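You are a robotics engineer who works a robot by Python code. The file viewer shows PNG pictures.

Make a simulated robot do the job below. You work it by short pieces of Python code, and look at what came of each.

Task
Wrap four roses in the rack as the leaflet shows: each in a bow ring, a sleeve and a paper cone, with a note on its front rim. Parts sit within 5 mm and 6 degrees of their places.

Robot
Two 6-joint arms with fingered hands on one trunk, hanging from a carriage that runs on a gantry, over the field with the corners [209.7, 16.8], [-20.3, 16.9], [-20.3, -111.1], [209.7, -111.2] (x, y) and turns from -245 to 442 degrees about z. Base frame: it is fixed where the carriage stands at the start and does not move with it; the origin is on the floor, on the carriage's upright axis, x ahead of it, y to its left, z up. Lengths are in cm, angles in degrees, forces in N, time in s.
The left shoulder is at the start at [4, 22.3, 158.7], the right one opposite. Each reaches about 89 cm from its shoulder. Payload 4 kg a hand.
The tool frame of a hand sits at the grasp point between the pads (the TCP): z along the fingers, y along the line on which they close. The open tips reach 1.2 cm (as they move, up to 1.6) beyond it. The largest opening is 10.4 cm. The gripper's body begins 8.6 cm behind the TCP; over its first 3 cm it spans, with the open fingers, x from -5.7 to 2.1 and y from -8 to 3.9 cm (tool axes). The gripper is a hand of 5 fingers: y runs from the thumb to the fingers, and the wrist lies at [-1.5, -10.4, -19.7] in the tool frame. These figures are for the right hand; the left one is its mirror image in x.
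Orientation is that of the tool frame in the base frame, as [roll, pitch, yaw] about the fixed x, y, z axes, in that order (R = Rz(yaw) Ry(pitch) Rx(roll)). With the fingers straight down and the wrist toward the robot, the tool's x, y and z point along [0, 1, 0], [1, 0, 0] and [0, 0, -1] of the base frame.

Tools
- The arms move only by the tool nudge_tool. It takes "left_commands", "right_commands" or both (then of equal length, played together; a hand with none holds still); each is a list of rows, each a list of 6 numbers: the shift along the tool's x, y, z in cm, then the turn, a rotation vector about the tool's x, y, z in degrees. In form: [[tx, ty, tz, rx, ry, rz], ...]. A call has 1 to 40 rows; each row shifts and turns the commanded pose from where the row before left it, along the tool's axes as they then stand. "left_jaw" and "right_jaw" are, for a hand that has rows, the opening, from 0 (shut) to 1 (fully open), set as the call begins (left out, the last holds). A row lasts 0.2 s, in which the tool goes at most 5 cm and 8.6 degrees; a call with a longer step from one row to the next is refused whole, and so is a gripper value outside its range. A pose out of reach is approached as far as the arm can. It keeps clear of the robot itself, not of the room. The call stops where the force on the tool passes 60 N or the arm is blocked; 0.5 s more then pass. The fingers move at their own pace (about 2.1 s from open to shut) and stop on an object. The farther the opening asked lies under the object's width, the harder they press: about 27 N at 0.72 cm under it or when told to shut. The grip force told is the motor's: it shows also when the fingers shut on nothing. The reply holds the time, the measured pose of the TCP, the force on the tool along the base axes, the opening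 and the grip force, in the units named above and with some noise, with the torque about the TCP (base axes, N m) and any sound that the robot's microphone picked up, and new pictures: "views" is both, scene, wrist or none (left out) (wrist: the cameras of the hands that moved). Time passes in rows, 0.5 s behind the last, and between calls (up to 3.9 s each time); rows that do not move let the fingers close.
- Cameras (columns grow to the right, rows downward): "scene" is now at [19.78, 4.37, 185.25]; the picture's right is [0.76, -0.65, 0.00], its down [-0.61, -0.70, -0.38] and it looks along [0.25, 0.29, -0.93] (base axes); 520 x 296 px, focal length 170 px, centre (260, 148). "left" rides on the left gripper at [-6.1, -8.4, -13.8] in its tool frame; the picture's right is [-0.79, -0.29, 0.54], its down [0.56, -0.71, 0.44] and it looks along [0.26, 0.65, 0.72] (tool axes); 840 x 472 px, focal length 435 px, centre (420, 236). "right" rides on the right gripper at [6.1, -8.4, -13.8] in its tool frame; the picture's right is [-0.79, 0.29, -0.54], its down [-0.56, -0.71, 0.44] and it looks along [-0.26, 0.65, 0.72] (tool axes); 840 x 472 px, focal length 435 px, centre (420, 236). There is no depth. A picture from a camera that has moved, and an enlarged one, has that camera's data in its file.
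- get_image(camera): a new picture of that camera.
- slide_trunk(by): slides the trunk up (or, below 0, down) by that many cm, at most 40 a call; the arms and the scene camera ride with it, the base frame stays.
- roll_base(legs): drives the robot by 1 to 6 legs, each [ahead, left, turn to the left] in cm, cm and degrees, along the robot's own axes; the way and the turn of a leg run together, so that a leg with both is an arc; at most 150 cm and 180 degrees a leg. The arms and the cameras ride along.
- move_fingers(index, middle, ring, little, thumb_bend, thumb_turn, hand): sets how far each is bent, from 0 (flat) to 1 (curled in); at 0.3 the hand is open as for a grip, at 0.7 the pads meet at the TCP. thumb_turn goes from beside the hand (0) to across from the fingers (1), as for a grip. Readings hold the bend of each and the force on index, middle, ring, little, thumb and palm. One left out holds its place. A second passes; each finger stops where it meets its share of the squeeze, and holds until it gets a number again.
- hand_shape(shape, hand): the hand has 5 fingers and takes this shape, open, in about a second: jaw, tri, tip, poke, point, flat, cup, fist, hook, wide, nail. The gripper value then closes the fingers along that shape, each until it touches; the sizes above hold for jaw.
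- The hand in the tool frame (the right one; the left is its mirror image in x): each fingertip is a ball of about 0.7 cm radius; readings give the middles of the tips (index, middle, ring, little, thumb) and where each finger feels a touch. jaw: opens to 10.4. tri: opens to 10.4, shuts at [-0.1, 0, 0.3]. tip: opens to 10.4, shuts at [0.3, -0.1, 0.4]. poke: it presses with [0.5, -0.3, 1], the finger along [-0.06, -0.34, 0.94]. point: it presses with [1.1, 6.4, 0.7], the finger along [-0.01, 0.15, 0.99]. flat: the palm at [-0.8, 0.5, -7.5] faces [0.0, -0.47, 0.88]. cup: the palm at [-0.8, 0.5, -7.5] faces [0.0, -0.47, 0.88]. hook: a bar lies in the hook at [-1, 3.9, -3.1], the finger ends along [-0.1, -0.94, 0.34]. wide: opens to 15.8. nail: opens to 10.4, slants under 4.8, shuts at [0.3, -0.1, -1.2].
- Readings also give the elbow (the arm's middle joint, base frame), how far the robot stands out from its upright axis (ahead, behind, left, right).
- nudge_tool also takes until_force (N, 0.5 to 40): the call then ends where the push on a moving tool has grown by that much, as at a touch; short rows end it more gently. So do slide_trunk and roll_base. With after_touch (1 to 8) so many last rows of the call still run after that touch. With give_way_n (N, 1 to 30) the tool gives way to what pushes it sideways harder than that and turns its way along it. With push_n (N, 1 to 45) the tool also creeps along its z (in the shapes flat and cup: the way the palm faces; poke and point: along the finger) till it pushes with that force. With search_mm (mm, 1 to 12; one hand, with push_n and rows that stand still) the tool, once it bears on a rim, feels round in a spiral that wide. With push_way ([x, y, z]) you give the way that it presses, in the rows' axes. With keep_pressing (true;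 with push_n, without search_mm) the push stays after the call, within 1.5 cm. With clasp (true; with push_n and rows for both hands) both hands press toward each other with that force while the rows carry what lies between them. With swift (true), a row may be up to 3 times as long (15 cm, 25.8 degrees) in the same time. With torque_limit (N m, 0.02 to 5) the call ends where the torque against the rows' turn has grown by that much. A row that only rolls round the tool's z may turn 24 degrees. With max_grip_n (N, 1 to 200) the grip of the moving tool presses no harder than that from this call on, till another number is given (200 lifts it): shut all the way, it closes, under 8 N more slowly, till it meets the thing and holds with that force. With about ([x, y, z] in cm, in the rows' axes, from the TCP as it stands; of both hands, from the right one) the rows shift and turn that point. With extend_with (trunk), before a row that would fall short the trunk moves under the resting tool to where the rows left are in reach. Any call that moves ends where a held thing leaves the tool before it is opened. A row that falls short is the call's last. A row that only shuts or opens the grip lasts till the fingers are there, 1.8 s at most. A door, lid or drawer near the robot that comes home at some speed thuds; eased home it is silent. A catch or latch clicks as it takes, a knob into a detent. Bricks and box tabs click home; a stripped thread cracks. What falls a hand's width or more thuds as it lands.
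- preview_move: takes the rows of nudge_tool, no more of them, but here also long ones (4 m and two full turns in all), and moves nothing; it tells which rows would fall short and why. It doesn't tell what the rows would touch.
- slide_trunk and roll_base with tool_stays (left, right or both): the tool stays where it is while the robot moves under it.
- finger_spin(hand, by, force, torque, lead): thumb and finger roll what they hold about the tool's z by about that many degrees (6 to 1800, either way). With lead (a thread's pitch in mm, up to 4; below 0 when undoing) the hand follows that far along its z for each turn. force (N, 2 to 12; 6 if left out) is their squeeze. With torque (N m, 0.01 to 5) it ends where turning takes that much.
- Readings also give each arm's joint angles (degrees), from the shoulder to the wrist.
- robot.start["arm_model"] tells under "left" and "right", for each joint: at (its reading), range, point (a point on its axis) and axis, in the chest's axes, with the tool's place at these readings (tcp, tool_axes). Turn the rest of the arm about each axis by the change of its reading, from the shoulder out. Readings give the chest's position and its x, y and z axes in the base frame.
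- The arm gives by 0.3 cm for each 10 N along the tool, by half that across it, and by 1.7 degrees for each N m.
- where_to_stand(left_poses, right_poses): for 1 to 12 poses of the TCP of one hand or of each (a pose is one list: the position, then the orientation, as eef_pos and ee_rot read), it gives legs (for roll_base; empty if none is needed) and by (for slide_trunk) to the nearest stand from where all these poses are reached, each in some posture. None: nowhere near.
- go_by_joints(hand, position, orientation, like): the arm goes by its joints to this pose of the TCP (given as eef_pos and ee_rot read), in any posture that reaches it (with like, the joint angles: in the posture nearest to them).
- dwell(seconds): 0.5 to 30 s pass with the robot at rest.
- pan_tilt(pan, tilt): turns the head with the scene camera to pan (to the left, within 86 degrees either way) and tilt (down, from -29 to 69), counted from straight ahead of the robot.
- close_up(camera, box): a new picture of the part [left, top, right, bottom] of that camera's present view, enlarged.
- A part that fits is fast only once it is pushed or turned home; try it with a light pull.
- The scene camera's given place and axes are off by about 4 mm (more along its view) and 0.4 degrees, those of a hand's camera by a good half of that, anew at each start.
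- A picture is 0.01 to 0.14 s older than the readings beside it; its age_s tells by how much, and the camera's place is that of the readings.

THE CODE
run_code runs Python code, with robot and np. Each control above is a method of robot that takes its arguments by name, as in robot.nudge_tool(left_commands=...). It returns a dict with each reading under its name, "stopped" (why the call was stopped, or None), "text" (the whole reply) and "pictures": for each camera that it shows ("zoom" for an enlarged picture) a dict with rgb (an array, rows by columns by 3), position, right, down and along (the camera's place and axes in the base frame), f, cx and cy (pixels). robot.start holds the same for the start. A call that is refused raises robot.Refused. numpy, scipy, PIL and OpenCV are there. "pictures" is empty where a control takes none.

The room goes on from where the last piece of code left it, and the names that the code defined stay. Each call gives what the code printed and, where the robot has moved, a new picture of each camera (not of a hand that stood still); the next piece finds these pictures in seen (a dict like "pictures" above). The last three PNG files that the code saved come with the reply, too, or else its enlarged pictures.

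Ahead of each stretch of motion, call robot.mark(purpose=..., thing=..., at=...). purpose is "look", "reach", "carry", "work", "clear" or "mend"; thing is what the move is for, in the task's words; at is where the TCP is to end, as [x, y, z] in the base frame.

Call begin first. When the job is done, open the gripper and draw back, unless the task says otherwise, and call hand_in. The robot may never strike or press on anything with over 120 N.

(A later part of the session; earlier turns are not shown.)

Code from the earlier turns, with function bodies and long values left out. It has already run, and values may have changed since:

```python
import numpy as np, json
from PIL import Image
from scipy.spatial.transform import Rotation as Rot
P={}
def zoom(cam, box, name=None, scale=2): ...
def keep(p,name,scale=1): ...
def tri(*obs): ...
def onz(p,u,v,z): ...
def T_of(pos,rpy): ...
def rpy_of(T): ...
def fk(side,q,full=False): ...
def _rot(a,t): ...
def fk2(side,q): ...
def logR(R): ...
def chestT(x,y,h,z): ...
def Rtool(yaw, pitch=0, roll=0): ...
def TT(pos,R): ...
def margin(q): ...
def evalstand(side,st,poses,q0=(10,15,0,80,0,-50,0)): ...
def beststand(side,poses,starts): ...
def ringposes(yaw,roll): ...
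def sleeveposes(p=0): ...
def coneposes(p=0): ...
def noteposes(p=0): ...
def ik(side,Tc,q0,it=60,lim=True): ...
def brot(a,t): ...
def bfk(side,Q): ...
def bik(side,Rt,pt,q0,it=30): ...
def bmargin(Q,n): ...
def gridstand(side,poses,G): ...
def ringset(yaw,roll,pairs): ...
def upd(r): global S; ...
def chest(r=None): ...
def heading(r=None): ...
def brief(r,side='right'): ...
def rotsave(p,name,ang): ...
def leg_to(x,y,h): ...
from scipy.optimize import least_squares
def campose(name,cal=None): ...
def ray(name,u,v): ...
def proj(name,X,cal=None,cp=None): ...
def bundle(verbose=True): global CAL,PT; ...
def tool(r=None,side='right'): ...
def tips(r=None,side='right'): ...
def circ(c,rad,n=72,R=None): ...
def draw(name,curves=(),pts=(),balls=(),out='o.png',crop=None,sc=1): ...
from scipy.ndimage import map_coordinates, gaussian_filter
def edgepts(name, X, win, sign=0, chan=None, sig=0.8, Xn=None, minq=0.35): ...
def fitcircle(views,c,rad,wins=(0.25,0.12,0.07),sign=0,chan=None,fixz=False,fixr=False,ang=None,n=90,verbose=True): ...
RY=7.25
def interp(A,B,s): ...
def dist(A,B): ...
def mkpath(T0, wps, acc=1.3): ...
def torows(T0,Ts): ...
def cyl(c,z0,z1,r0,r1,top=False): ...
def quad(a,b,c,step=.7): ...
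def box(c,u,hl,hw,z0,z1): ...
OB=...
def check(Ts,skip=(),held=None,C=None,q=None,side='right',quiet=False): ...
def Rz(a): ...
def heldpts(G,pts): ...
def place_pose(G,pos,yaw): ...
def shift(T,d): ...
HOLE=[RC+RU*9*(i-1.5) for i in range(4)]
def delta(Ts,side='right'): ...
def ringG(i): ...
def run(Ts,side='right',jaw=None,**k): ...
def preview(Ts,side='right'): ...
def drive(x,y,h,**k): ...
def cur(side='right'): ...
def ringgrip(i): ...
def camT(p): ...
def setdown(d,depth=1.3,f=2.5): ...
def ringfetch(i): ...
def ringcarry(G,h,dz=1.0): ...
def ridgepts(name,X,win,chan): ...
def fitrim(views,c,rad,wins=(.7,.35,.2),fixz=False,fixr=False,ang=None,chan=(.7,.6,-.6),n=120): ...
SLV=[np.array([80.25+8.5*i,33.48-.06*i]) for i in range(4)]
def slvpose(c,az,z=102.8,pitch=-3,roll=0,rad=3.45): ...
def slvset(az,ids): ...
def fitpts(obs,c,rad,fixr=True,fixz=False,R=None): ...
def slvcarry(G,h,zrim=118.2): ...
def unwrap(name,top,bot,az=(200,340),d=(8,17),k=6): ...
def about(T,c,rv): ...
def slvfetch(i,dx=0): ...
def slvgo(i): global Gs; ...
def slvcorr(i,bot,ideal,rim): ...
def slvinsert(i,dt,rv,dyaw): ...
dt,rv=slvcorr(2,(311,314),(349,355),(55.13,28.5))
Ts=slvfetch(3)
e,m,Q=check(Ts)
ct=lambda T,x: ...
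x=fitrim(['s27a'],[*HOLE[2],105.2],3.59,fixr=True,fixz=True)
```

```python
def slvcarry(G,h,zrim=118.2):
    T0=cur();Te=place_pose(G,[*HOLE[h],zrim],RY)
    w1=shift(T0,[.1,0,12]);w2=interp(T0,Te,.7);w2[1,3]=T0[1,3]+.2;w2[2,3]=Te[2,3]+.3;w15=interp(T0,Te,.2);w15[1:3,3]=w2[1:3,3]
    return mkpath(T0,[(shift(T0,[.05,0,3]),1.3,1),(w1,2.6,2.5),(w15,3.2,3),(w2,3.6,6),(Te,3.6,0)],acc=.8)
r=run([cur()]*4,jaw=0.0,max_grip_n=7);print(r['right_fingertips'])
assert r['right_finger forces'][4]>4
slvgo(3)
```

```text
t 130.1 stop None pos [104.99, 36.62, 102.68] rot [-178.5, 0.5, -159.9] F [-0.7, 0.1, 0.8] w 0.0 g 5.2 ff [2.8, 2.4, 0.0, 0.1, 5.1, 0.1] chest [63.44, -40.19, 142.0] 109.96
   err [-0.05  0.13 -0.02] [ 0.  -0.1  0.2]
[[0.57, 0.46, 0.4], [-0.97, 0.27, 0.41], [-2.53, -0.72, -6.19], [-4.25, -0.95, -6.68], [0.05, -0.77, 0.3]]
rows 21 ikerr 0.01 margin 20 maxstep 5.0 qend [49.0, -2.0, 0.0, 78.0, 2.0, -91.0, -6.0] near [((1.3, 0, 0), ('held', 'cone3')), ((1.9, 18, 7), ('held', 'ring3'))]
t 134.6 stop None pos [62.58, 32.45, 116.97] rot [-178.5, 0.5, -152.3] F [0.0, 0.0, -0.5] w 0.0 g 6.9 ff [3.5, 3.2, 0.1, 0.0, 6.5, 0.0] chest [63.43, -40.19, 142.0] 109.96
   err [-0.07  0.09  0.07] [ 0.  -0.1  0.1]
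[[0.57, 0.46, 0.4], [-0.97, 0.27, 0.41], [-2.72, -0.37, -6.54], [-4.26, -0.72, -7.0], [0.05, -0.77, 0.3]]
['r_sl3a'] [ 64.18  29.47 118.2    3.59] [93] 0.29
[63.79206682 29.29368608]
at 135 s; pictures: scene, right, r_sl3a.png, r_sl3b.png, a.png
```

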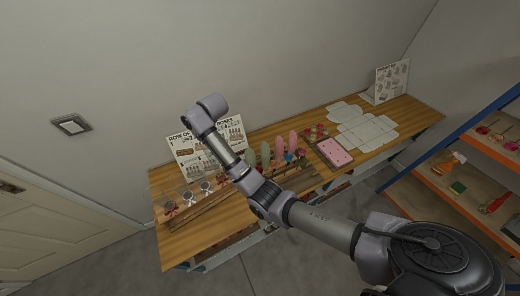

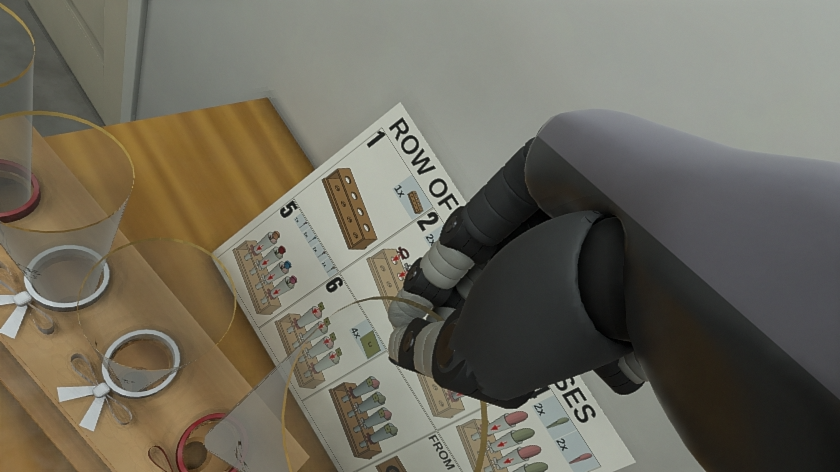

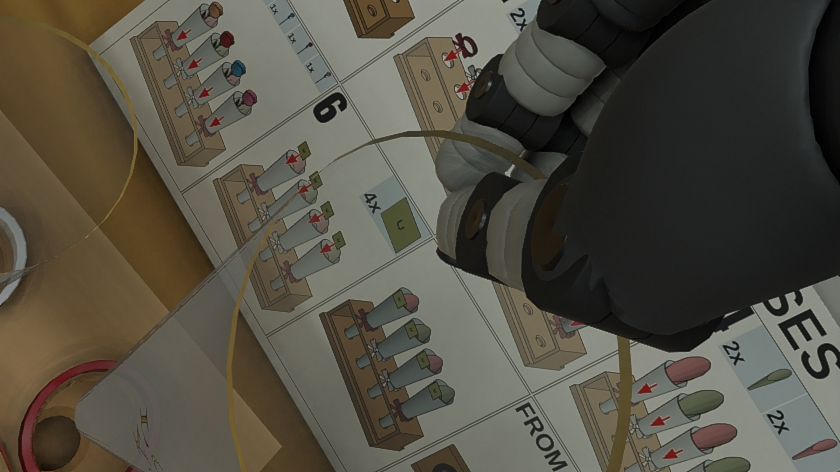

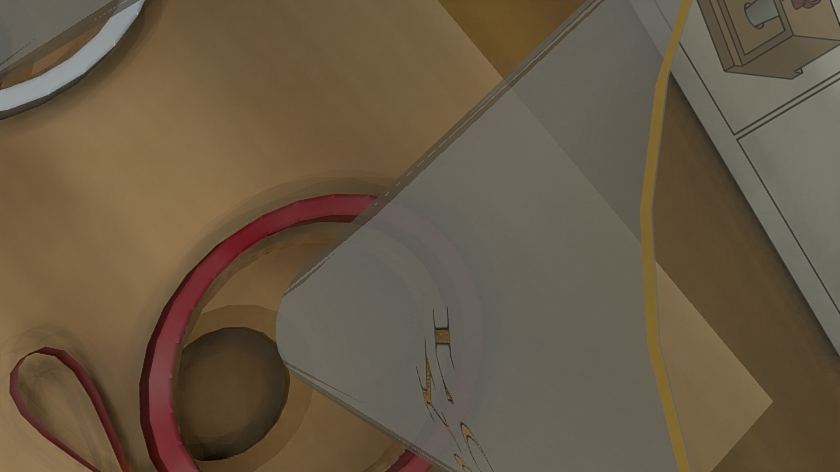

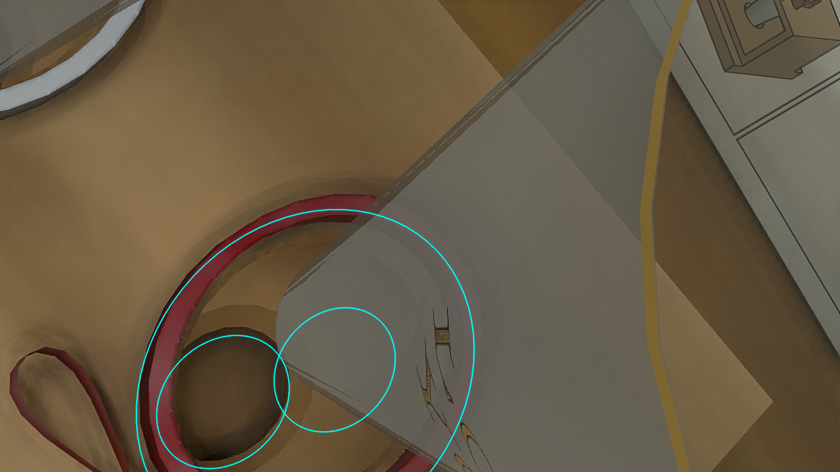

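```python
dt,rv=slvcorr(3,(336,322),(337,361),(64.18,29.47))
```

```text
bottom [ 0.51 -0.27] top [-0.34  0.04] tilt [-0.67 -1.81  0.  ]
at 135 s; pictures: a.png
```

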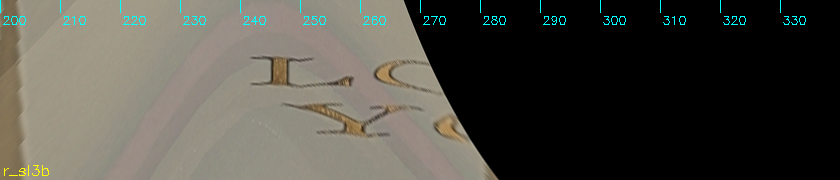

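```python
slvinsert(3,dt,rv,-1.8)
zoom('scene',[232,125,318,195],'s28a',2)
```

```text
rows 7 ikerr 0.01 margin 19 maxstep 3.0 qend [42.0, -3.0, 0.0, 70.0, -1.0, -78.0, -5.0] near []
t 136.4 stop None pos [62.36, 32.38, 107.22] rot [-176.9, 1.5, -154.0] F [-0.7, 0.2, -0.7] w 0.0 g 6.8 ff [3.5, 3.0, 0.0, 0.1, 6.5, 0.1] chest [63.44, -40.19, 142.0] 109.96
   err [-0.1  -0.05 -0.1 ] [-0.2  0.1  0.2]
t 138.8 stop stopped in row 9 (right hand): the force on the tool changed by as much as was asked; the commanded pose now lies on the row's line, as far along as the tool got pos [62.45, 32.61, 103.81] rot [-177.1, 1.7, -154.0] F [0.8, -0.1, 0.2] w 0.0 g 6.6 ff [3.8, 3.4, 0.0, 0.1, 6.9, 0.1] chest [63.44, -40.18, 142.0] 109.96
[[0.57, 0.46, 0.4], [-0.97, 0.27, 0.41], [-2.72, -0.37, -6.54], [-4.26, -0.72, -7.0], [0.05, -0.77, 0.3]]
at 139 s; pictures: scene, right, r_sl3c.png, s28a.png
```

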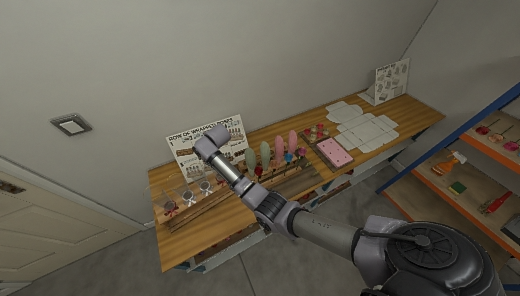

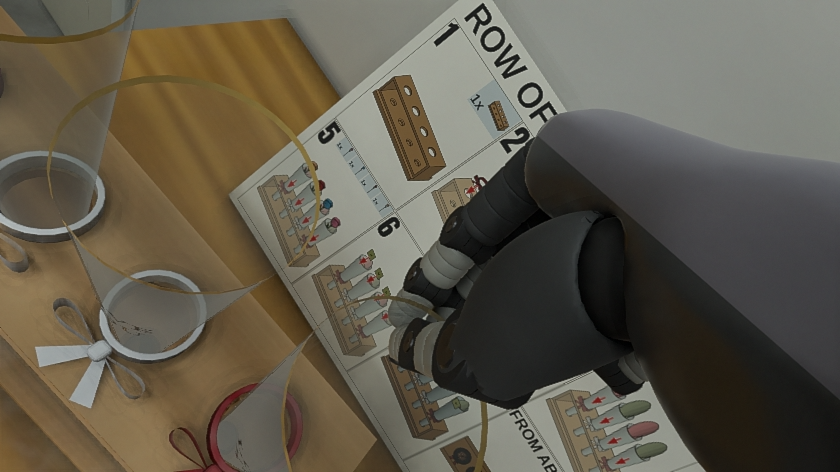

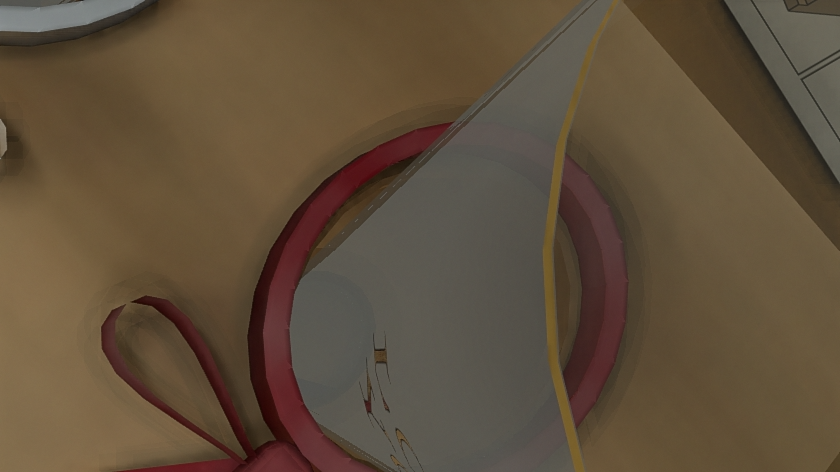

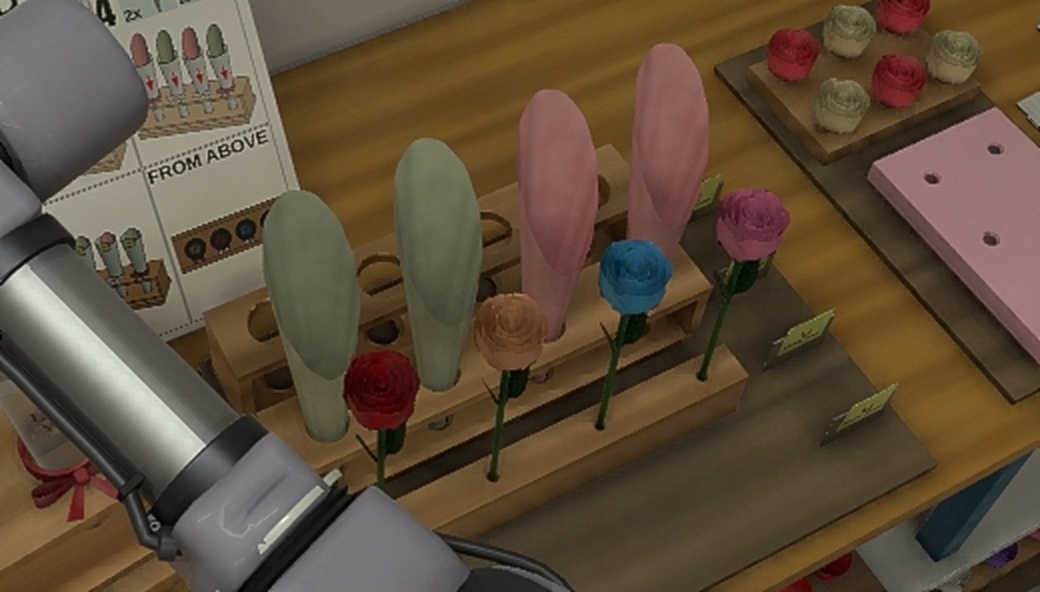

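```python
def conerim(x,n=360):
    cx,cy,zm,A,rm,k,p0=x;a=np.linspace(0,2*np.pi,n+1);z=zm+A*np.cos(a-np.radians(p0));r=rm+k*(z-zm)
    return np.c_[cx+r*np.cos(a),cy+r*np.sin(a),z]
def curvefit(obs,f,x0,prior):
    def res(x):
        C=f(x);o=[]
        for v,pp in obs:
            uv=proj(v,C);px=P[v]['f']/np.linalg.norm(campose(v)[0]-C.mean(0))
            for p in np.array(pp,float):
                j=np.linalg.norm(uv[:-1]-p,axis=1).argmin();t=uv[j+1]-uv[j];t/=np.linalg.norm(t);d=p-uv[j];o.append((d[0]*t[1]-d[1]*t[0])/px/.06)
        return np.r_[o,(x-x0)/prior]
    s=least_squares(res,np.array(x0,float),loss='soft_l1');print(np.round(s.x,2),'rms',round(float(np.sqrt((s.fun**2).mean())),2));return s.x
obs=[('s28a',[(428,139),(395,185),(396,230),(412,295),(447,327),(474,280),(481,235),(468,175),(450,147)]),
('s1e',[(510,252),(535,290),(510,360),(450,415),(360,447),(315,430),(340,360),(400,295),(460,258)]),
('s0e',[(418,245),(438,290),(432,370),(398,423),(383,370),(383,290)]),
('s16a',[(362,266),(322,330),(330,430),(388,529),(418,460),(426,400),(410,300)]),
('r2c',[(275,150),(315,110),(338,30),(225,100),(195,20)])]
xc=curvefit(obs,conerim,np.array([88.7,25.3,99,5.5,2.7,.1,89.5]),np.array([2,2,3,3,1,.03,20]))
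CS=[xc+np.array([8.5*(i-1),-.07*(i-1),0,0,0,0,0]) for i in range(4)]
for v in ['s28a','s1e','l0a']: draw(v,curves=[conerim(x) for x in CS]+[circ([x[0],x[1],85.3],x[4]+x[5]*(85.3-x[2])) for x in CS],out=v+'o.png')
```

```text
[88.49 25.29 99.05  6.2   2.79  0.12 89.91] rms 2.99
at 139 s; pictures: s28ao.png, s1eo.png, l0ao.png
```

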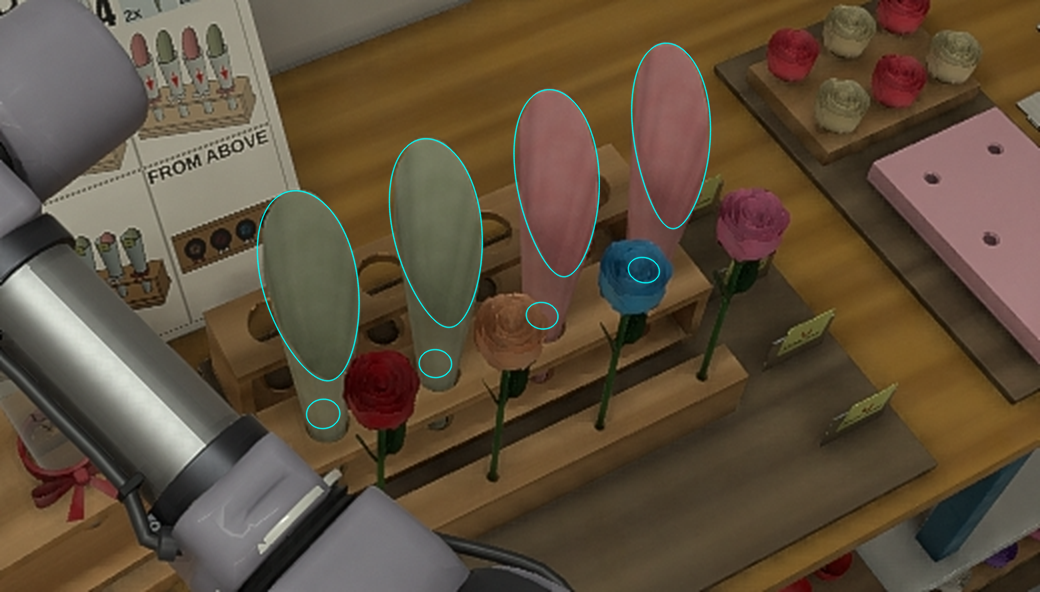

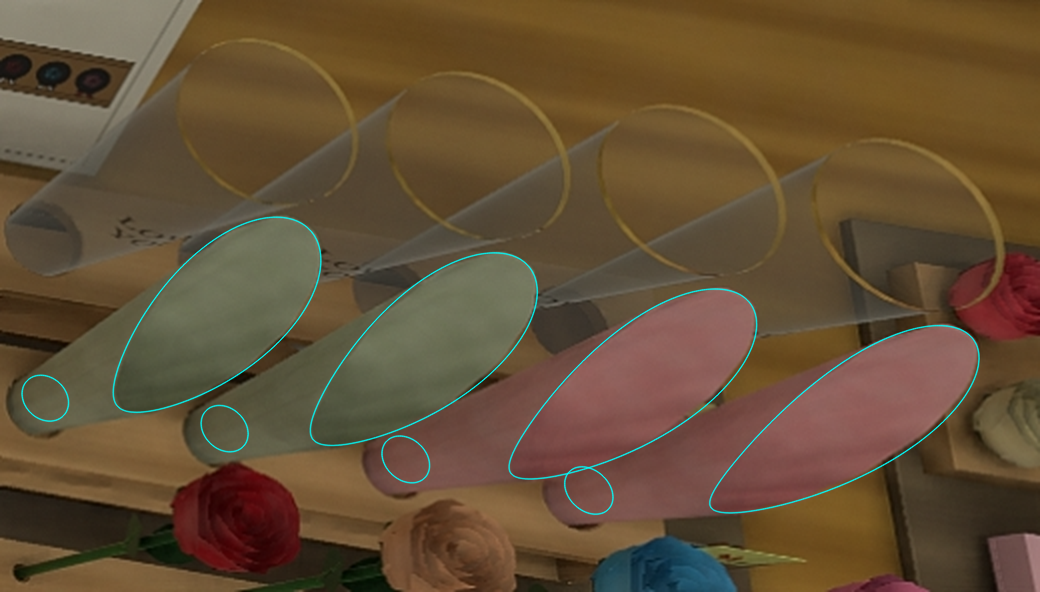

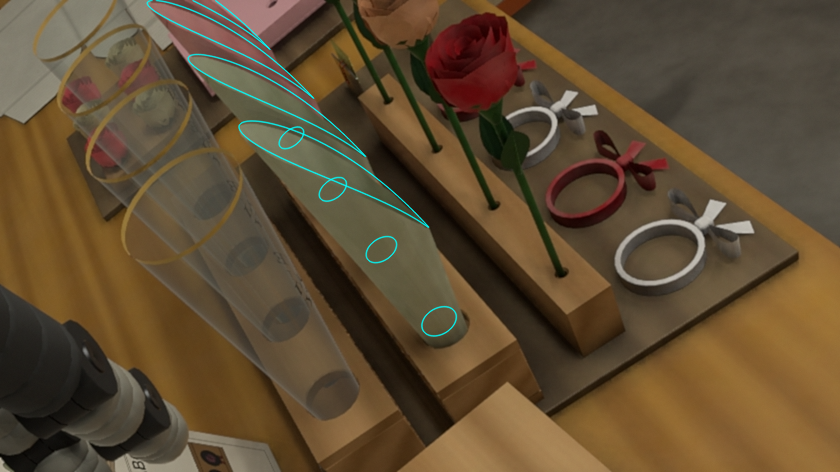

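```python
xc=curvefit(obs[:4],conerim,np.array([88.7,25.3,99,6,2.8,.1,89.5]),np.array([2,2,3,3,1,.005,20]))
print(tri(('s28a',437,375),('s1e',218,428),('r2c',263,238)))
CONE=[np.array([80.15+8.5*i,25.38-.07*i]) for i in range(4)]
CTIP=xc[2]+xc[3]
def conepts(c,dz=0,yaw=0):
    R=conerim([c[0],c[1],xc[2]+dz,xc[3],xc[4],xc[5],90+yaw],40);B=np.c_[np.array(c)+(R[:,:2]-c)/np.linalg.norm(R[:,:2]-c,axis=1)[:,None]*1.4,np.full(len(R),84.5+dz)]
    return np.vstack([B+(R-B)*s for s in np.linspace(0,1,30)])
for i in range(4): OB['cone%d'%i]=conepts(CONE[i])
OB['rs3']=cyl(HOLE[3],88,105.3,1.9,3.6)
def conetool(c,ztip,yaw):
    R=Rtool(99.5+yaw,-1.5,0);a=np.radians(90+yaw)
    return TT(np.array([c[0]+3.25*np.cos(a),c[1]+3.25*np.sin(a),ztip-.55])+R[:,0]*.15,R)
def coneset(pairs):
    ps=[]
    for i,h in pairs: ps+=[conetool(HOLE[h],134.5,RY),conetool(CONE[i],CTIP+12,-.5),conetool(CONE[i],CTIP,-.5),conetool(HOLE[h],106.5,RY)]
    return ps
G=np.array([[x,y,h,z] for x in range(34,75,4) for y in range(-52,-19,4) for h in (100,110,120) for z in range(138,163,6)],float)
for pairs in ([(2,2),(1,3)],[(2,0)],[(3,2)],[(0,1),(1,3)],[(2,0),(0,1),(1,3)],[(3,2),(1,3)]):
    M=gridstand('right',coneset(pairs),G);o=np.argsort(-M)[:4];print(pairs,[(G[i].astype(int).tolist(),round(M[i])) for i in o])
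```

```text
[88.6  25.4  99.03  6.12  2.9   0.1  91.46] rms 2.61
(array([88.85, 25.48, 83.49]), [0.16, 0.38, 0.22])
[(2, 2), (1, 3)] [([54, -52, 120, 138], 20), ([50, -36, 110, 162], 19), ([58, -48, 120, 150], 19), ([54, -48, 110, 138], 19)]
[(2, 0)] [([42, -44, 110, 138], 12), ([46, -48, 120, 138], 11), ([46, -44, 110, 138], 10), ([46, -44, 110, 144], 10)]
[(3, 2)] [([58, -44, 110, 144], 17), ([58, -44, 110, 150], 17), ([58, -44, 110, 138], 15), ([62, -40, 120, 162], 15)]
[(0, 1), (1, 3)] [([46, -48, 110, 144], 19), ([54, -44, 120, 156], 19), ([46, -52, 120, 138], 19), ([50, -40, 120, 162], 19)]
[(2, 0), (0, 1), (1, 3)] [([46, -44, 110, 144], 10), ([50, -48, 120, 144], 10), ([50, -44, 120, 156], 10), ([42, -40, 110, 150], 9)]
[(3, 2), (1, 3)] [([58, -44, 110, 150], 17), ([62, -40, 120, 162], 15), ([58, -40, 110, 156], 14), ([58, -44, 110, 144], 14)]
at 139 s; pictures: none, as the robot has not moved
```

```python
for st in ([63.4,-40.2,110,142],[63.4,-40.2,110,150],[58,-44,110,142],[58,-45,110,142],[46,-44,110,142],[45,-45,110,142]):
    for pr in ([(1,3)],[(3,2)],[(2,0)],[(0,1)]):
        m,q=evalstand('right',st,coneset(pr),(20,20,0,70,0,-65,0));print(st,pr,round(m),q[0].astype(int).tolist() if m>-20 else '')
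```

```text
[63.4, -40.2, 110, 142] [(1, 3)] 9 [67, -4, 0, 74, -5, -106, 3]
[63.4, -40.2, 110, 142] [(3, 2)] 10 [70, -13, 0, 65, -13, -101, 8]
[63.4, -40.2, 110, 142] [(2, 0)] -32 
[63.4, -40.2, 110, 142] [(0, 1)] 2 [76, -21, 0, 50, -18, -93, 16]
[63.4, -40.2, 110, 150] [(1, 3)] 15 [57, -4, 0, 78, -5, -100, 3]
[63.4, -40.2, 110, 150] [(3, 2)] 9 [60, -14, 0, 69, -15, -94, 8]
[63.4, -40.2, 110, 150] [(2, 0)] -34 
[63.4, -40.2, 110, 150] [(0, 1)] 1 [66, -22, 0, 54, -21, -87, 15]
[58, -44, 110, 142] [(1, 3)] 13 [70, 4, 0, 67, 1, -102, 1]
[58, -44, 110, 142] [(3, 2)] 17 [72, -6, 0, 61, -7, -98, 5]
[58, -44, 110, 142] [(2, 0)] -31 
[58, -44, 110, 142] [(0, 1)] 9 [77, -14, 0, 49, -12, -91, 12]
[58, -45, 110, 142] [(1, 3)] 15 [72, 4, 0, 64, 2, -100, 0]
[58, -45, 110, 142] [(3, 2)] 18 [74, -5, 0, 57, -6, -96, 5]
[58, -45, 110, 142] [(2, 0)] -32 
[58, -45, 110, 142] [(0, 1)] 10 [79, -13, 0, 44, -12, -89, 12]
[46, -44, 110, 142] [(1, 3)] 9 [67, 19, 0, 73, 15, -106, -3]
[46, -44, 110, 142] [(3, 2)] -35 
[46, -44, 110, 142] [(2, 0)] 10 [73, -13, 0, 59, -12, -97, 9]
[46, -44, 110, 142] [(0, 1)] 12 [69, -3, 0, 69, -5, -103, 3]
[45, -45, 110, 142] [(1, 3)] 11 [68, 20, 0, 70, 15, -104, -5]
[45, -45, 110, 142] [(3, 2)] -37 
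[45, -45, 110, 142] [(2, 0)] 12 [73, -11, 0, 58, -11, -96, 8]
[45, -45, 110, 142] [(0, 1)] 13 [70, -2, 0, 67, -3, -102, 3]
at 139 s; pictures: none, as the robot has not moved
```

```python
print(CTIP)
def conefetch(i,dx=0,zv=110):
    T0=cur();Tg=shift(conetool(CONE[i],CTIP,-.5),[-dx,0,0]);w1=T0.copy();w1[2,3]=zv;w2=Tg.copy();w2[2,3]=zv
    return [T0]*2+mkpath(T0,[(w1,1.6,2.2),(w2,4.3,3)]+([(Tg,1.3,0)] if dx==0 else []))
Ts=conefetch(3);e,m,Q=check(Ts);assert e<.05 and m>3
robot.mark(purpose='reach',thing='pink paper cone',at=Ts[-1][:3,3].tolist())
r=run(Ts,jaw=0.22);print(np.round(tips()[[0,1,4]],2))
zoom('right',[150,230,570,470],'r29a',1)
CS=[np.r_[CONE[i],xc[2:6],89.5] for i in range(4)]
draw('r29a',curves=[conerim(CS[3])],out='a.png')
zoom('scene',[135,130,235,225],'s29a',2)
```

```text
105.1462576480904
rows 20 ikerr 0.0 margin 20 maxstep 7.0 qend [10.0, 55.0, 0.0, 82.0, 51.0, -60.0, 5.0] near []
t 144.3 stop None pos [105.59, 28.16, 104.62] rot [-178.4, -0.1, -170.8] F [0.0, 0.0, 0.6] w 2.44 g 0.0 ff [0.0, 0.1, 0.1, 0.0, 0.0, 0.1] chest [63.44, -40.19, 142.0] 109.96
   err [ 0.06 -0.24  0.02] [-0.1  0.1  0.2]
[[104.58  29.85 104.13]
 [106.26  30.19 104.18]
 [105.88  26.19 104.39]]
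at 144 s; pictures: scene, right, r29a.png, a.png, s29a.png
```

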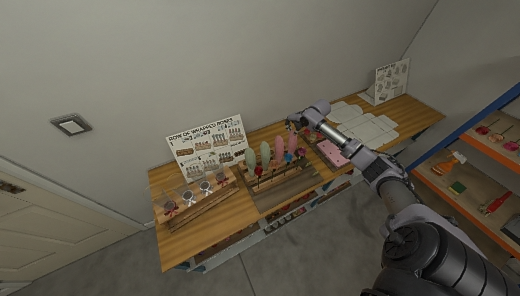

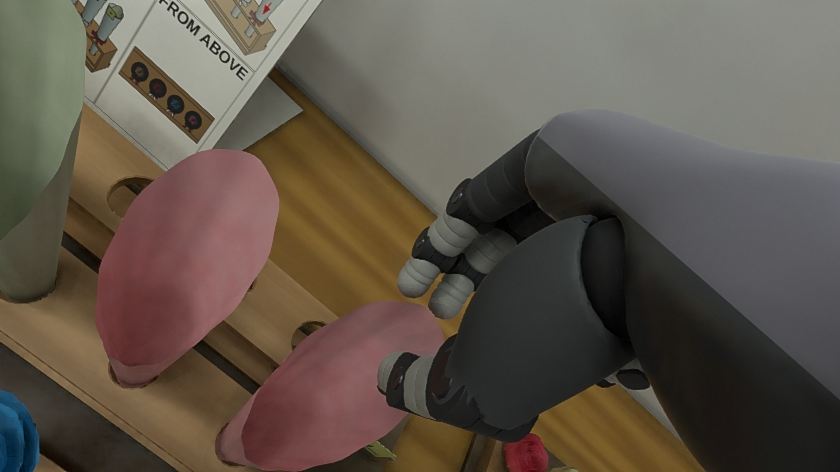

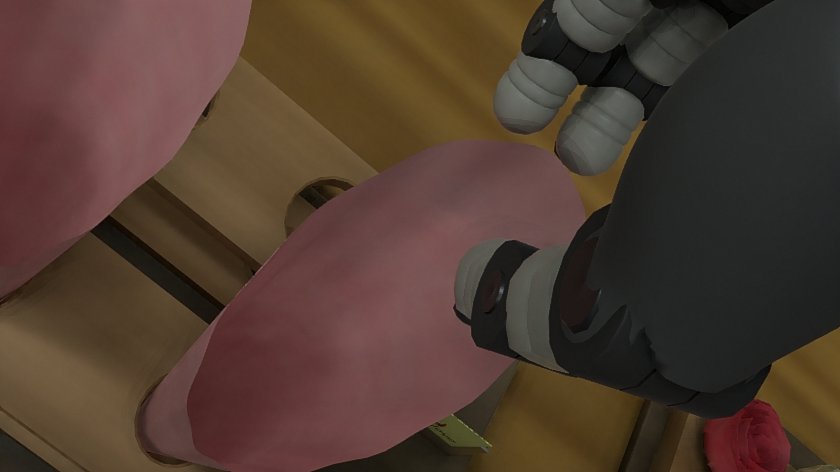

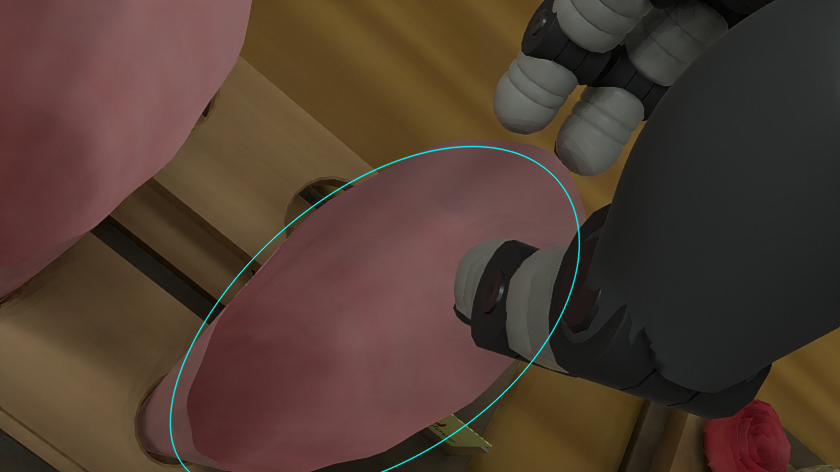

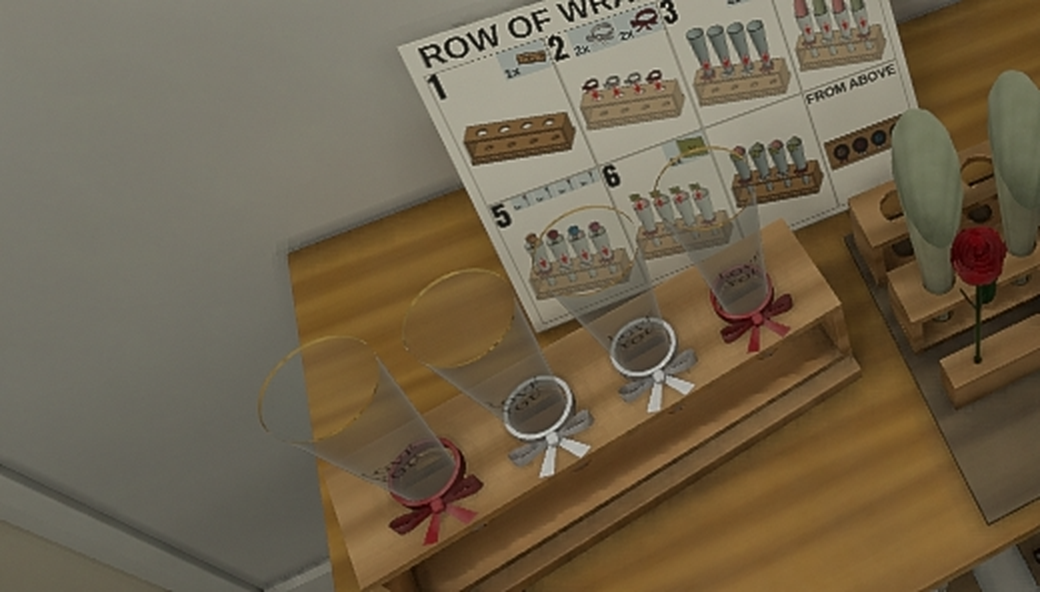

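```python
zoom('scene',[165,150,240,205],'s29b',2)
RS=[]
for i in range(4):
    x=fitrim(['s29b' if i else 's29a'],[*HOLE[i],105.2],3.59,wins=(.5,.25,.15),fixr=True,fixz=True,chan=(.5,.5,-1));RS.append(x);print(np.round(x[:2]-HOLE[i],2))
Image.fromarray(np.clip(np.vstack([unwrap('s29b' if i else 's29a',RS[i][:3],[*HOLE[i],78.4],d=(6,12)) for i in range(4)])*1.5,0,255).astype('u1')).save('a.png')
r=run([shift(cur(),[0,.3,0])]*8,jaw=0.0,max_grip_n=7);print(r['right_fingertips'],r['right_touch'])
zoom('right',[150,230,570,470],'r30a',1)
```

```text
['s29a'] [ 37.08  26.03 105.2    3.59] [69] 0.56
[0.07 0.15]
['s29b'] [ 45.79  26.98 105.2    3.59] [93] 0.8
[-0.14 -0.04]
['s29b'] [ 54.79  28.18 105.2    3.59] [84] 0.07
[-0.07  0.02]
['s29b'] [ 63.82  29.36 105.2    3.59] [88] 0.14
[0.02 0.07]
t 146.3 stop None pos [105.45, 28.52, 104.56] rot [-178.4, -0.1, -170.9] F [-0.1, 0.1, 0.1] w 0.02 g 6.8 ff [3.5, 3.0, 0.0, 0.0, 6.4, 0.1] chest [63.44, -40.19, 142.0] 109.96
   err [-0.08 -0.18 -0.04] [-0.1  0.1  0.1]
[[0.61, 0.43, 0.5], [-0.96, 0.32, 0.42], [-2.58, -0.71, -6.04], [-4.24, -1.0, -6.72], [-0.04, -0.78, 0.28]] [[0.61, -0.14, 0.41], [-1.0, -0.2, 0.34], None, None, [0.0, -0.14, 0.25]]
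at 146 s; pictures: scene, right, s29b.png, a.png, r30a.png
```

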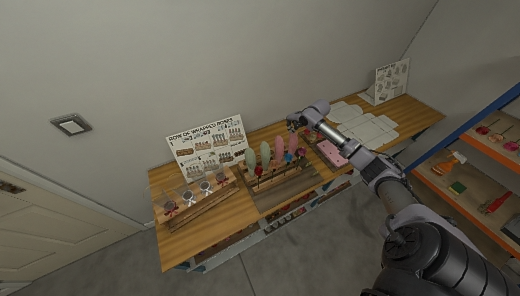

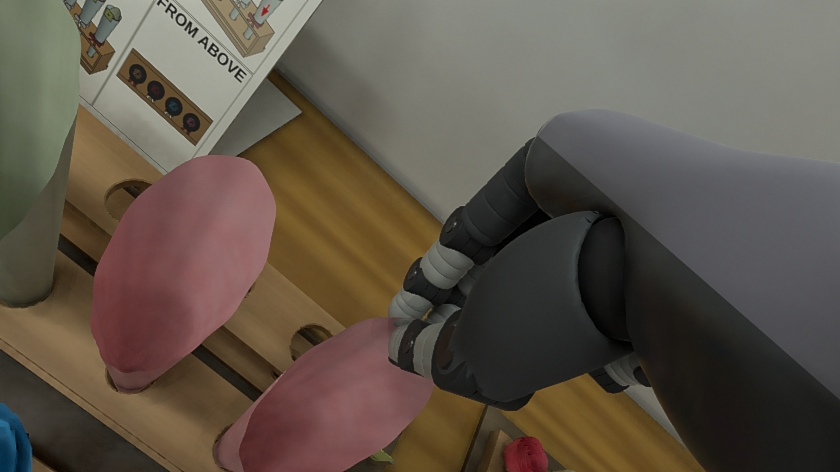

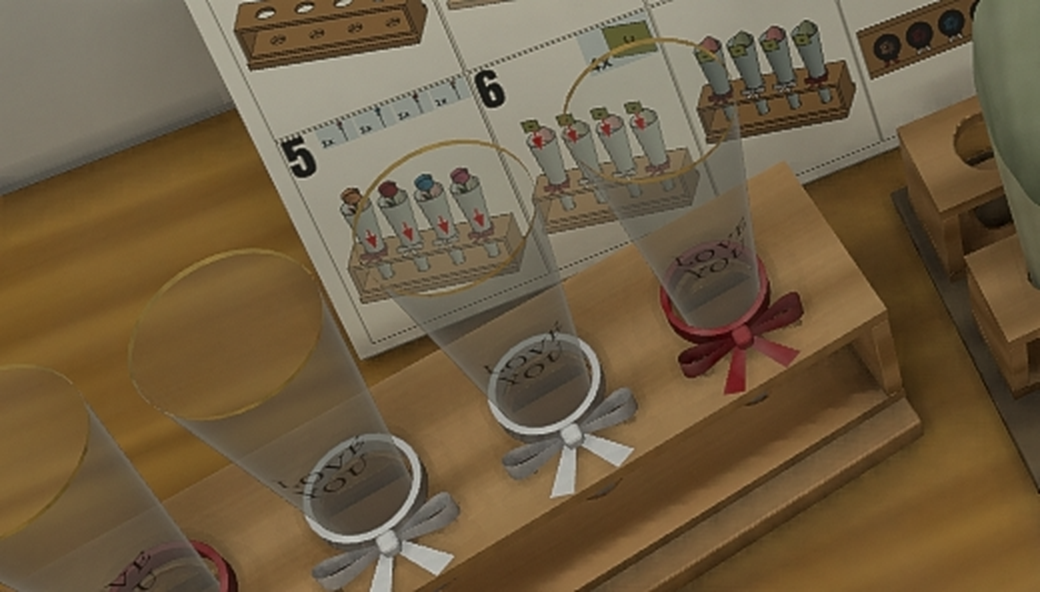

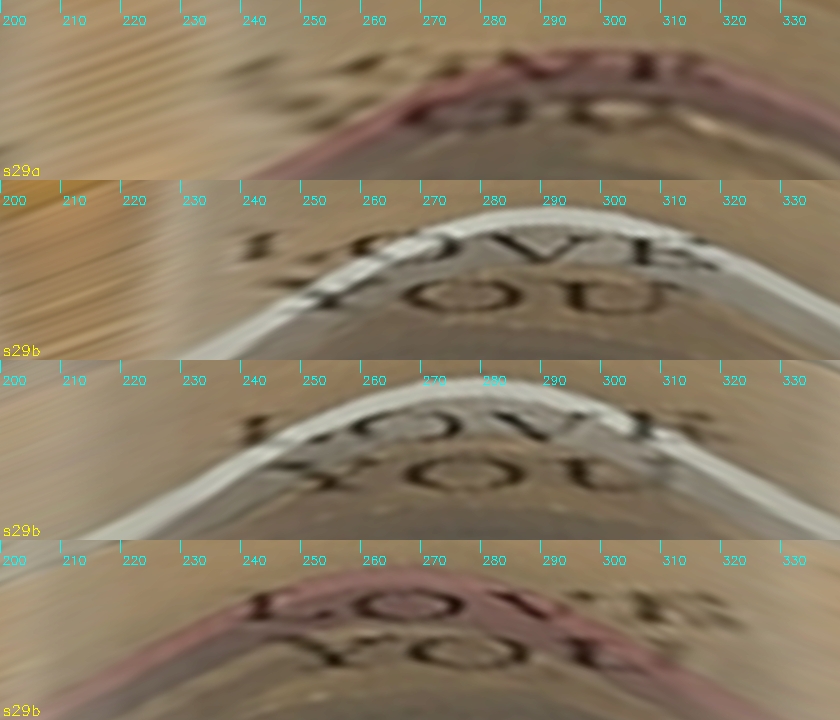

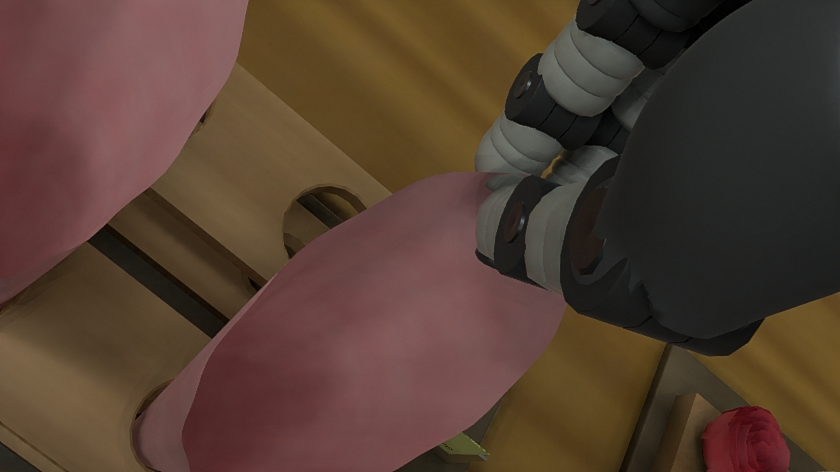

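```python
zoom('right',[60,140,300,400],'r30b',2)
zoom('scene',[240,125,310,190],'s30a',2)
```

```text
at 146 s; pictures: r30b.png, s30a.png
```

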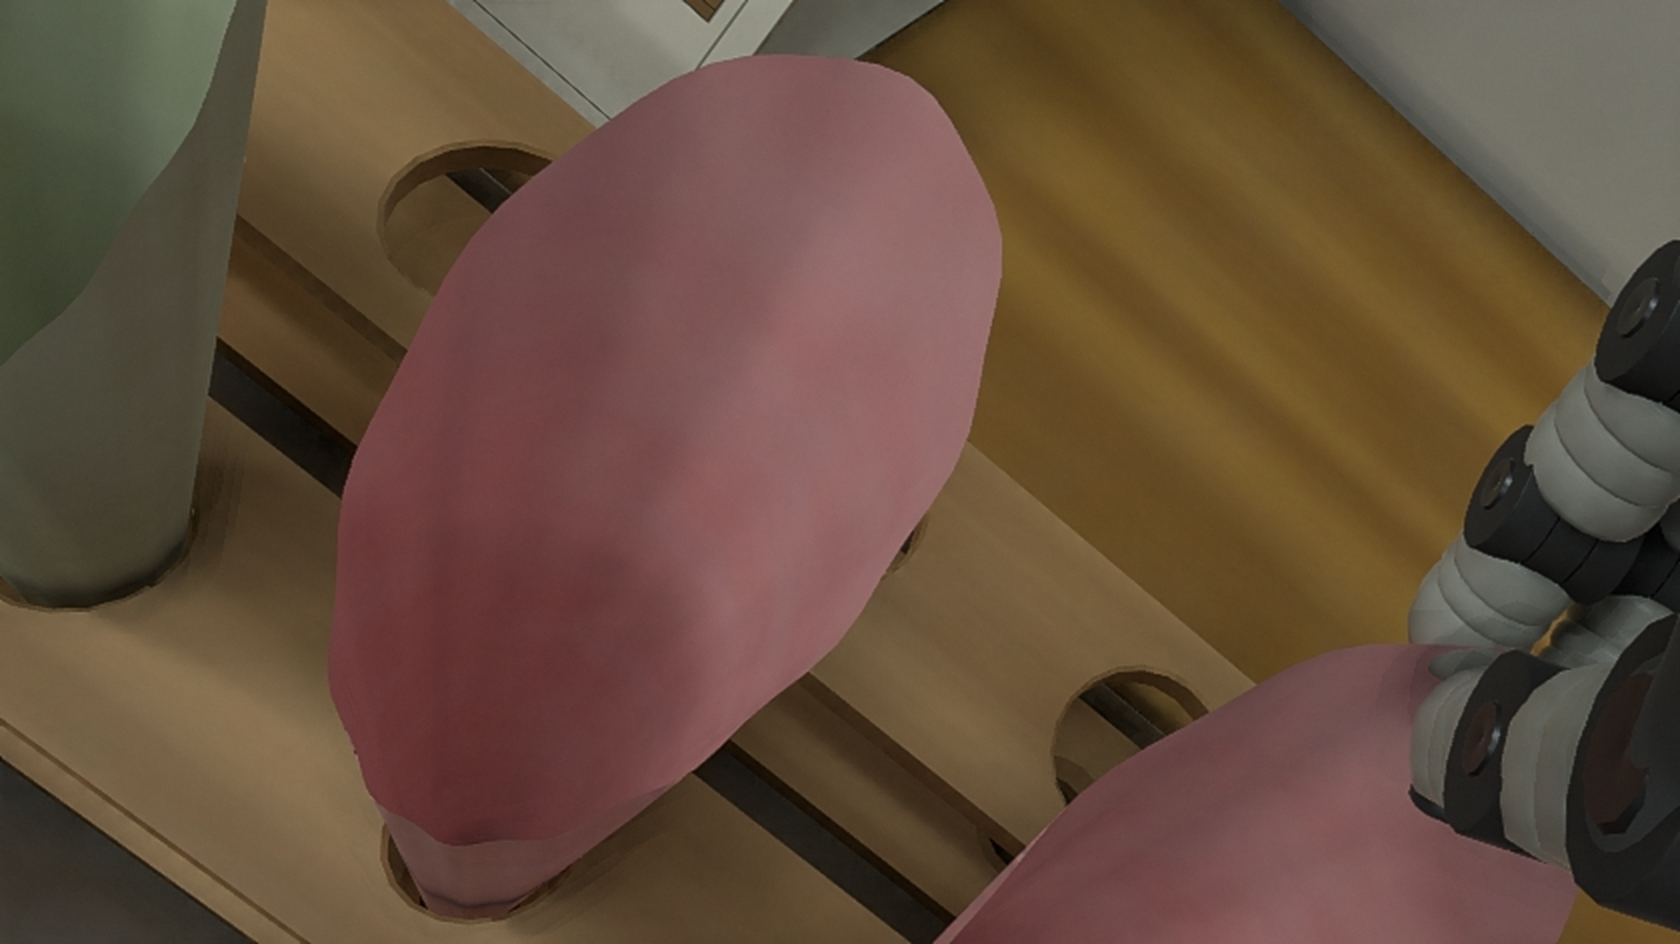

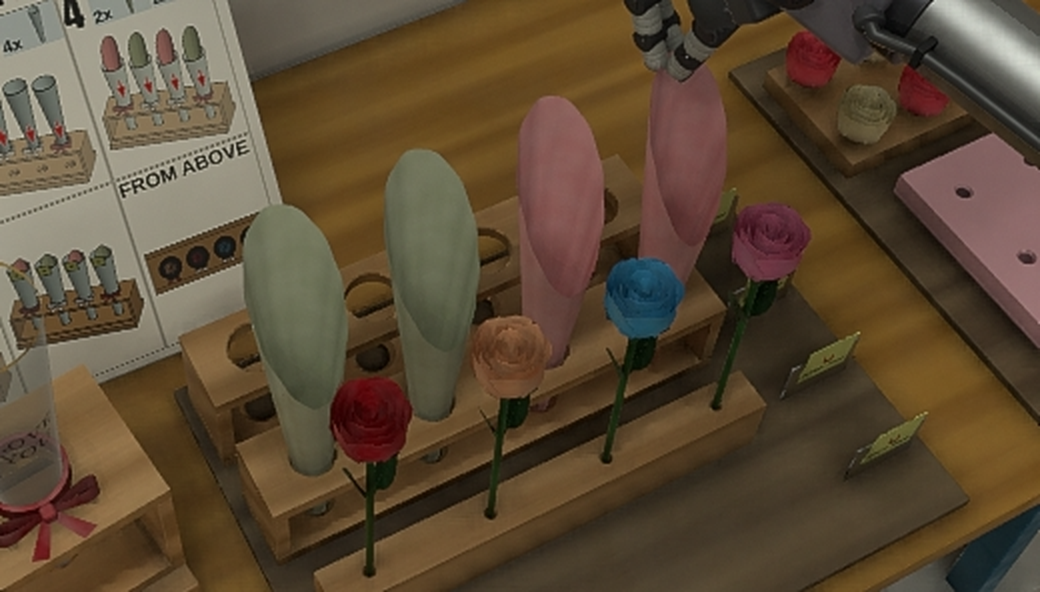

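```python
def rimloc(s,n=180):
    a=np.linspace(0,2*np.pi,n+1);z=s[0]*np.cos(a)+s[1]*np.cos(2*a)+s[2]*np.cos(3*a);r=s[3]+s[4]*z
    return np.c_[-r*np.sin(a),r*np.cos(a),z]
def poseT(x): return TT(x[:3],Rot.from_rotvec(np.radians([x[3],x[4],0])).as_matrix()@Rz(x[5]))
def app(T,X): return np.asarray(X)@T[:3,:3].T+T[:3,3]
obs2=[('r30b',[(700,68),(790,54),(880,64),(935,98),(975,165),(1001,250),(985,350),(965,455),(905,545),(838,645),(760,712),(665,785),(590,825),(520,840),(450,845),(380,805),(355,750),(330,680),(337,560),(350,470),(400,365),(470,240),(560,157),(640,100)]),
('s30a',[(553,96),(530,112),(519,160),(527,230),(545,275),(568,294),(592,275),(604,220),(600,170),(585,120)]),
('s28a',[(549,89),(520,130),(519,180),(535,245),(563,277),(590,240),(598,185),(585,120)]),
('s1e',[(725,288),(755,315),(735,380),(670,435),(600,468),(540,480),(513,468),(535,412),(590,355),(660,308)])]
f=lambda x:app(poseT(np.r_[x[:3],0,0,x[3]]),rimloc(x[4:]))
xs=curvefit(obs2,f,np.array([97.15,25.25,99,-.5,6,0,0,2.7,.1]),np.array([1,1,2,20,2,1,1,1,.02]))
SH=xs[4:];print('tip',xs[2]+SH[:3].sum(),'low',xs[2]-SH[0]+SH[1]-SH[2])
def cedge(name,X,win):
    im=P[name]['rgb'].astype(float);sg=1.0 if name[0]=='r' else 1.4
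    uv=proj(name,X);t=np.gradient(uv,axis=0);n=np.c_[t[:,1],-t[:,0]];n/=np.linalg.norm(n,axis=1)[:,None]+1e-9
    s=np.arange(-win,win+.01,.5);pp=uv[:,None]+s[None,:,None]*n[:,None]
    ok=(pp[...,0].min(1)>1)&(pp[...,1].min(1)>1)&(pp[...,0].max(1)<im.shape[1]-2)&(pp[...,1].max(1)<im.shape[0]-2)
    d=np.sqrt(sum(np.gradient(map_coordinates(gaussian_filter(im[...,c],sg),[pp[...,1]-.5,pp[...,0]-.5],order=1,mode='nearest'),axis=1)**2 for c in range(3)))
    k=d.argmax(1);ok&=(k>0)&(k<len(s)-1)&(d.max(1)>.6);i=np.where(ok)[0];return i,pp[i,k[i]],n[i]
def fitcone(views,x0,prior,wins=(.45,.25,.15),mask=None,out=None,extra=None):
    L=rimloc(SH);a=np.linspace(0,360,len(L));x=np.array(x0,float);x0=x.copy()
    for w in wins:
        E=[]
        for v in views:
            px=P[v]['f']/np.linalg.norm(campose(v)[0]-x[:3]);i,pt,nn=cedge(v,app(poseT(x),L),max(2.5,w*px))
            if mask and v in mask:
                k=np.array([any(lo<=a[j]<=hi for lo,hi in mask[v]) for j in i],bool);i,pt,nn=i[k],pt[k],nn[k]
            E.append((v,i,pt,nn,px,campose(v)))
        res=lambda x:np.concatenate([((proj(v,app(poseT(x),L[i]),cp=cp)-pt)*nn).sum(1)/px/.07 for v,i,pt,nn,px,cp in E]+[(x-x0)/prior*3]+([extra(x)] if extra else []))
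        s=least_squares(res,x,loss='soft_l1');x=s.x
    print(views,np.round(x,2),[len(e[1]) for e in E],round(float(np.median(np.abs(s.fun))),2))
    if out: draw(views[0],curves=[app(poseT(x),L)],out=out)
    return x
pr=np.array([1,1,.3,.3,.3,20])
for i in range(4): fitcone(['s28a','s1e','s0e','s16a'],[*CONE[i],xs[2],0,0,0],pr)
for i in range(4): fitcone(['s30a'],[*CONE[i],xs[2],0,0,0],np.array([1,1,.1,.3,.3,20]),mask={'s30a':[(35,325)]},out='b.png')
x29=fitcone(['r29a'],[*CONE[3],xs[2],0,0,0],np.array([1,1,.1,.3,.3,20]),mask={'r29a':[(0,260),(340,360)]},out='a.png')
x30=fitcone(['r30a'],[*CONE[3],xs[2],0,0,0],np.array([1,1,.1,1,1,20]),mask={'r30a':[(25,310)]},out='c.png')
```

```text
[ 9.729e+01  2.556e+01  9.894e+01 -2.740e+00  6.360e+00  1.200e-01
  3.000e-02  2.700e+00  1.000e-01] rms 2.53
tip 105.45360524147284 low 92.66608297814074
['s28a', 's1e', 's0e', 's16a'] [80.22 25.54 98.79 -0.56 -0.77 -0.37] [162, 176, 173, 150] 0.43
['s28a', 's1e', 's0e', 's16a'] [88.72 25.46 98.78 -0.52 -0.74 -0.15] [167, 168, 178, 167] 0.45
['s28a', 's1e', 's0e', 's16a'] [ 9.722e+01  2.540e+01  9.878e+01 -4.900e-01 -8.100e-01 -4.000e-02] [159, 170, 175, 157] 0.45
['s28a', 's1e', 's0e', 's16a'] [105.7   25.31  98.79  -0.66  -0.93  -0.24] [159, 163, 174, 155] 0.52
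['s30a'] [ 8.018e+01  2.546e+01  9.895e+01 -4.000e-02 -1.800e-01  5.000e-01] [135] 0.49
['s30a'] [ 8.867e+01  2.540e+01  9.895e+01 -3.000e-02 -2.500e-01  1.500e-01] [137] 0.39
['s30a'] [ 9.715e+01  2.530e+01  9.894e+01  2.000e-02 -2.000e-02  9.200e-01] [142] 0.35
['s30a'] [ 1.0588e+02  2.5050e+01  9.8940e+01 -2.0000e-02 -3.0000e-02  4.3200e+00] [132] 0.34
['r29a'] [ 1.0569e+02  2.5470e+01  9.8960e+01 -5.0000e-02 -1.0000e-02  2.0500e+00] [108] 0.43
['r30a'] [105.96  25.31  98.93   0.27   0.21   3.75] [90] 0.33
at 146 s; pictures: b.png, a.png, c.png
```

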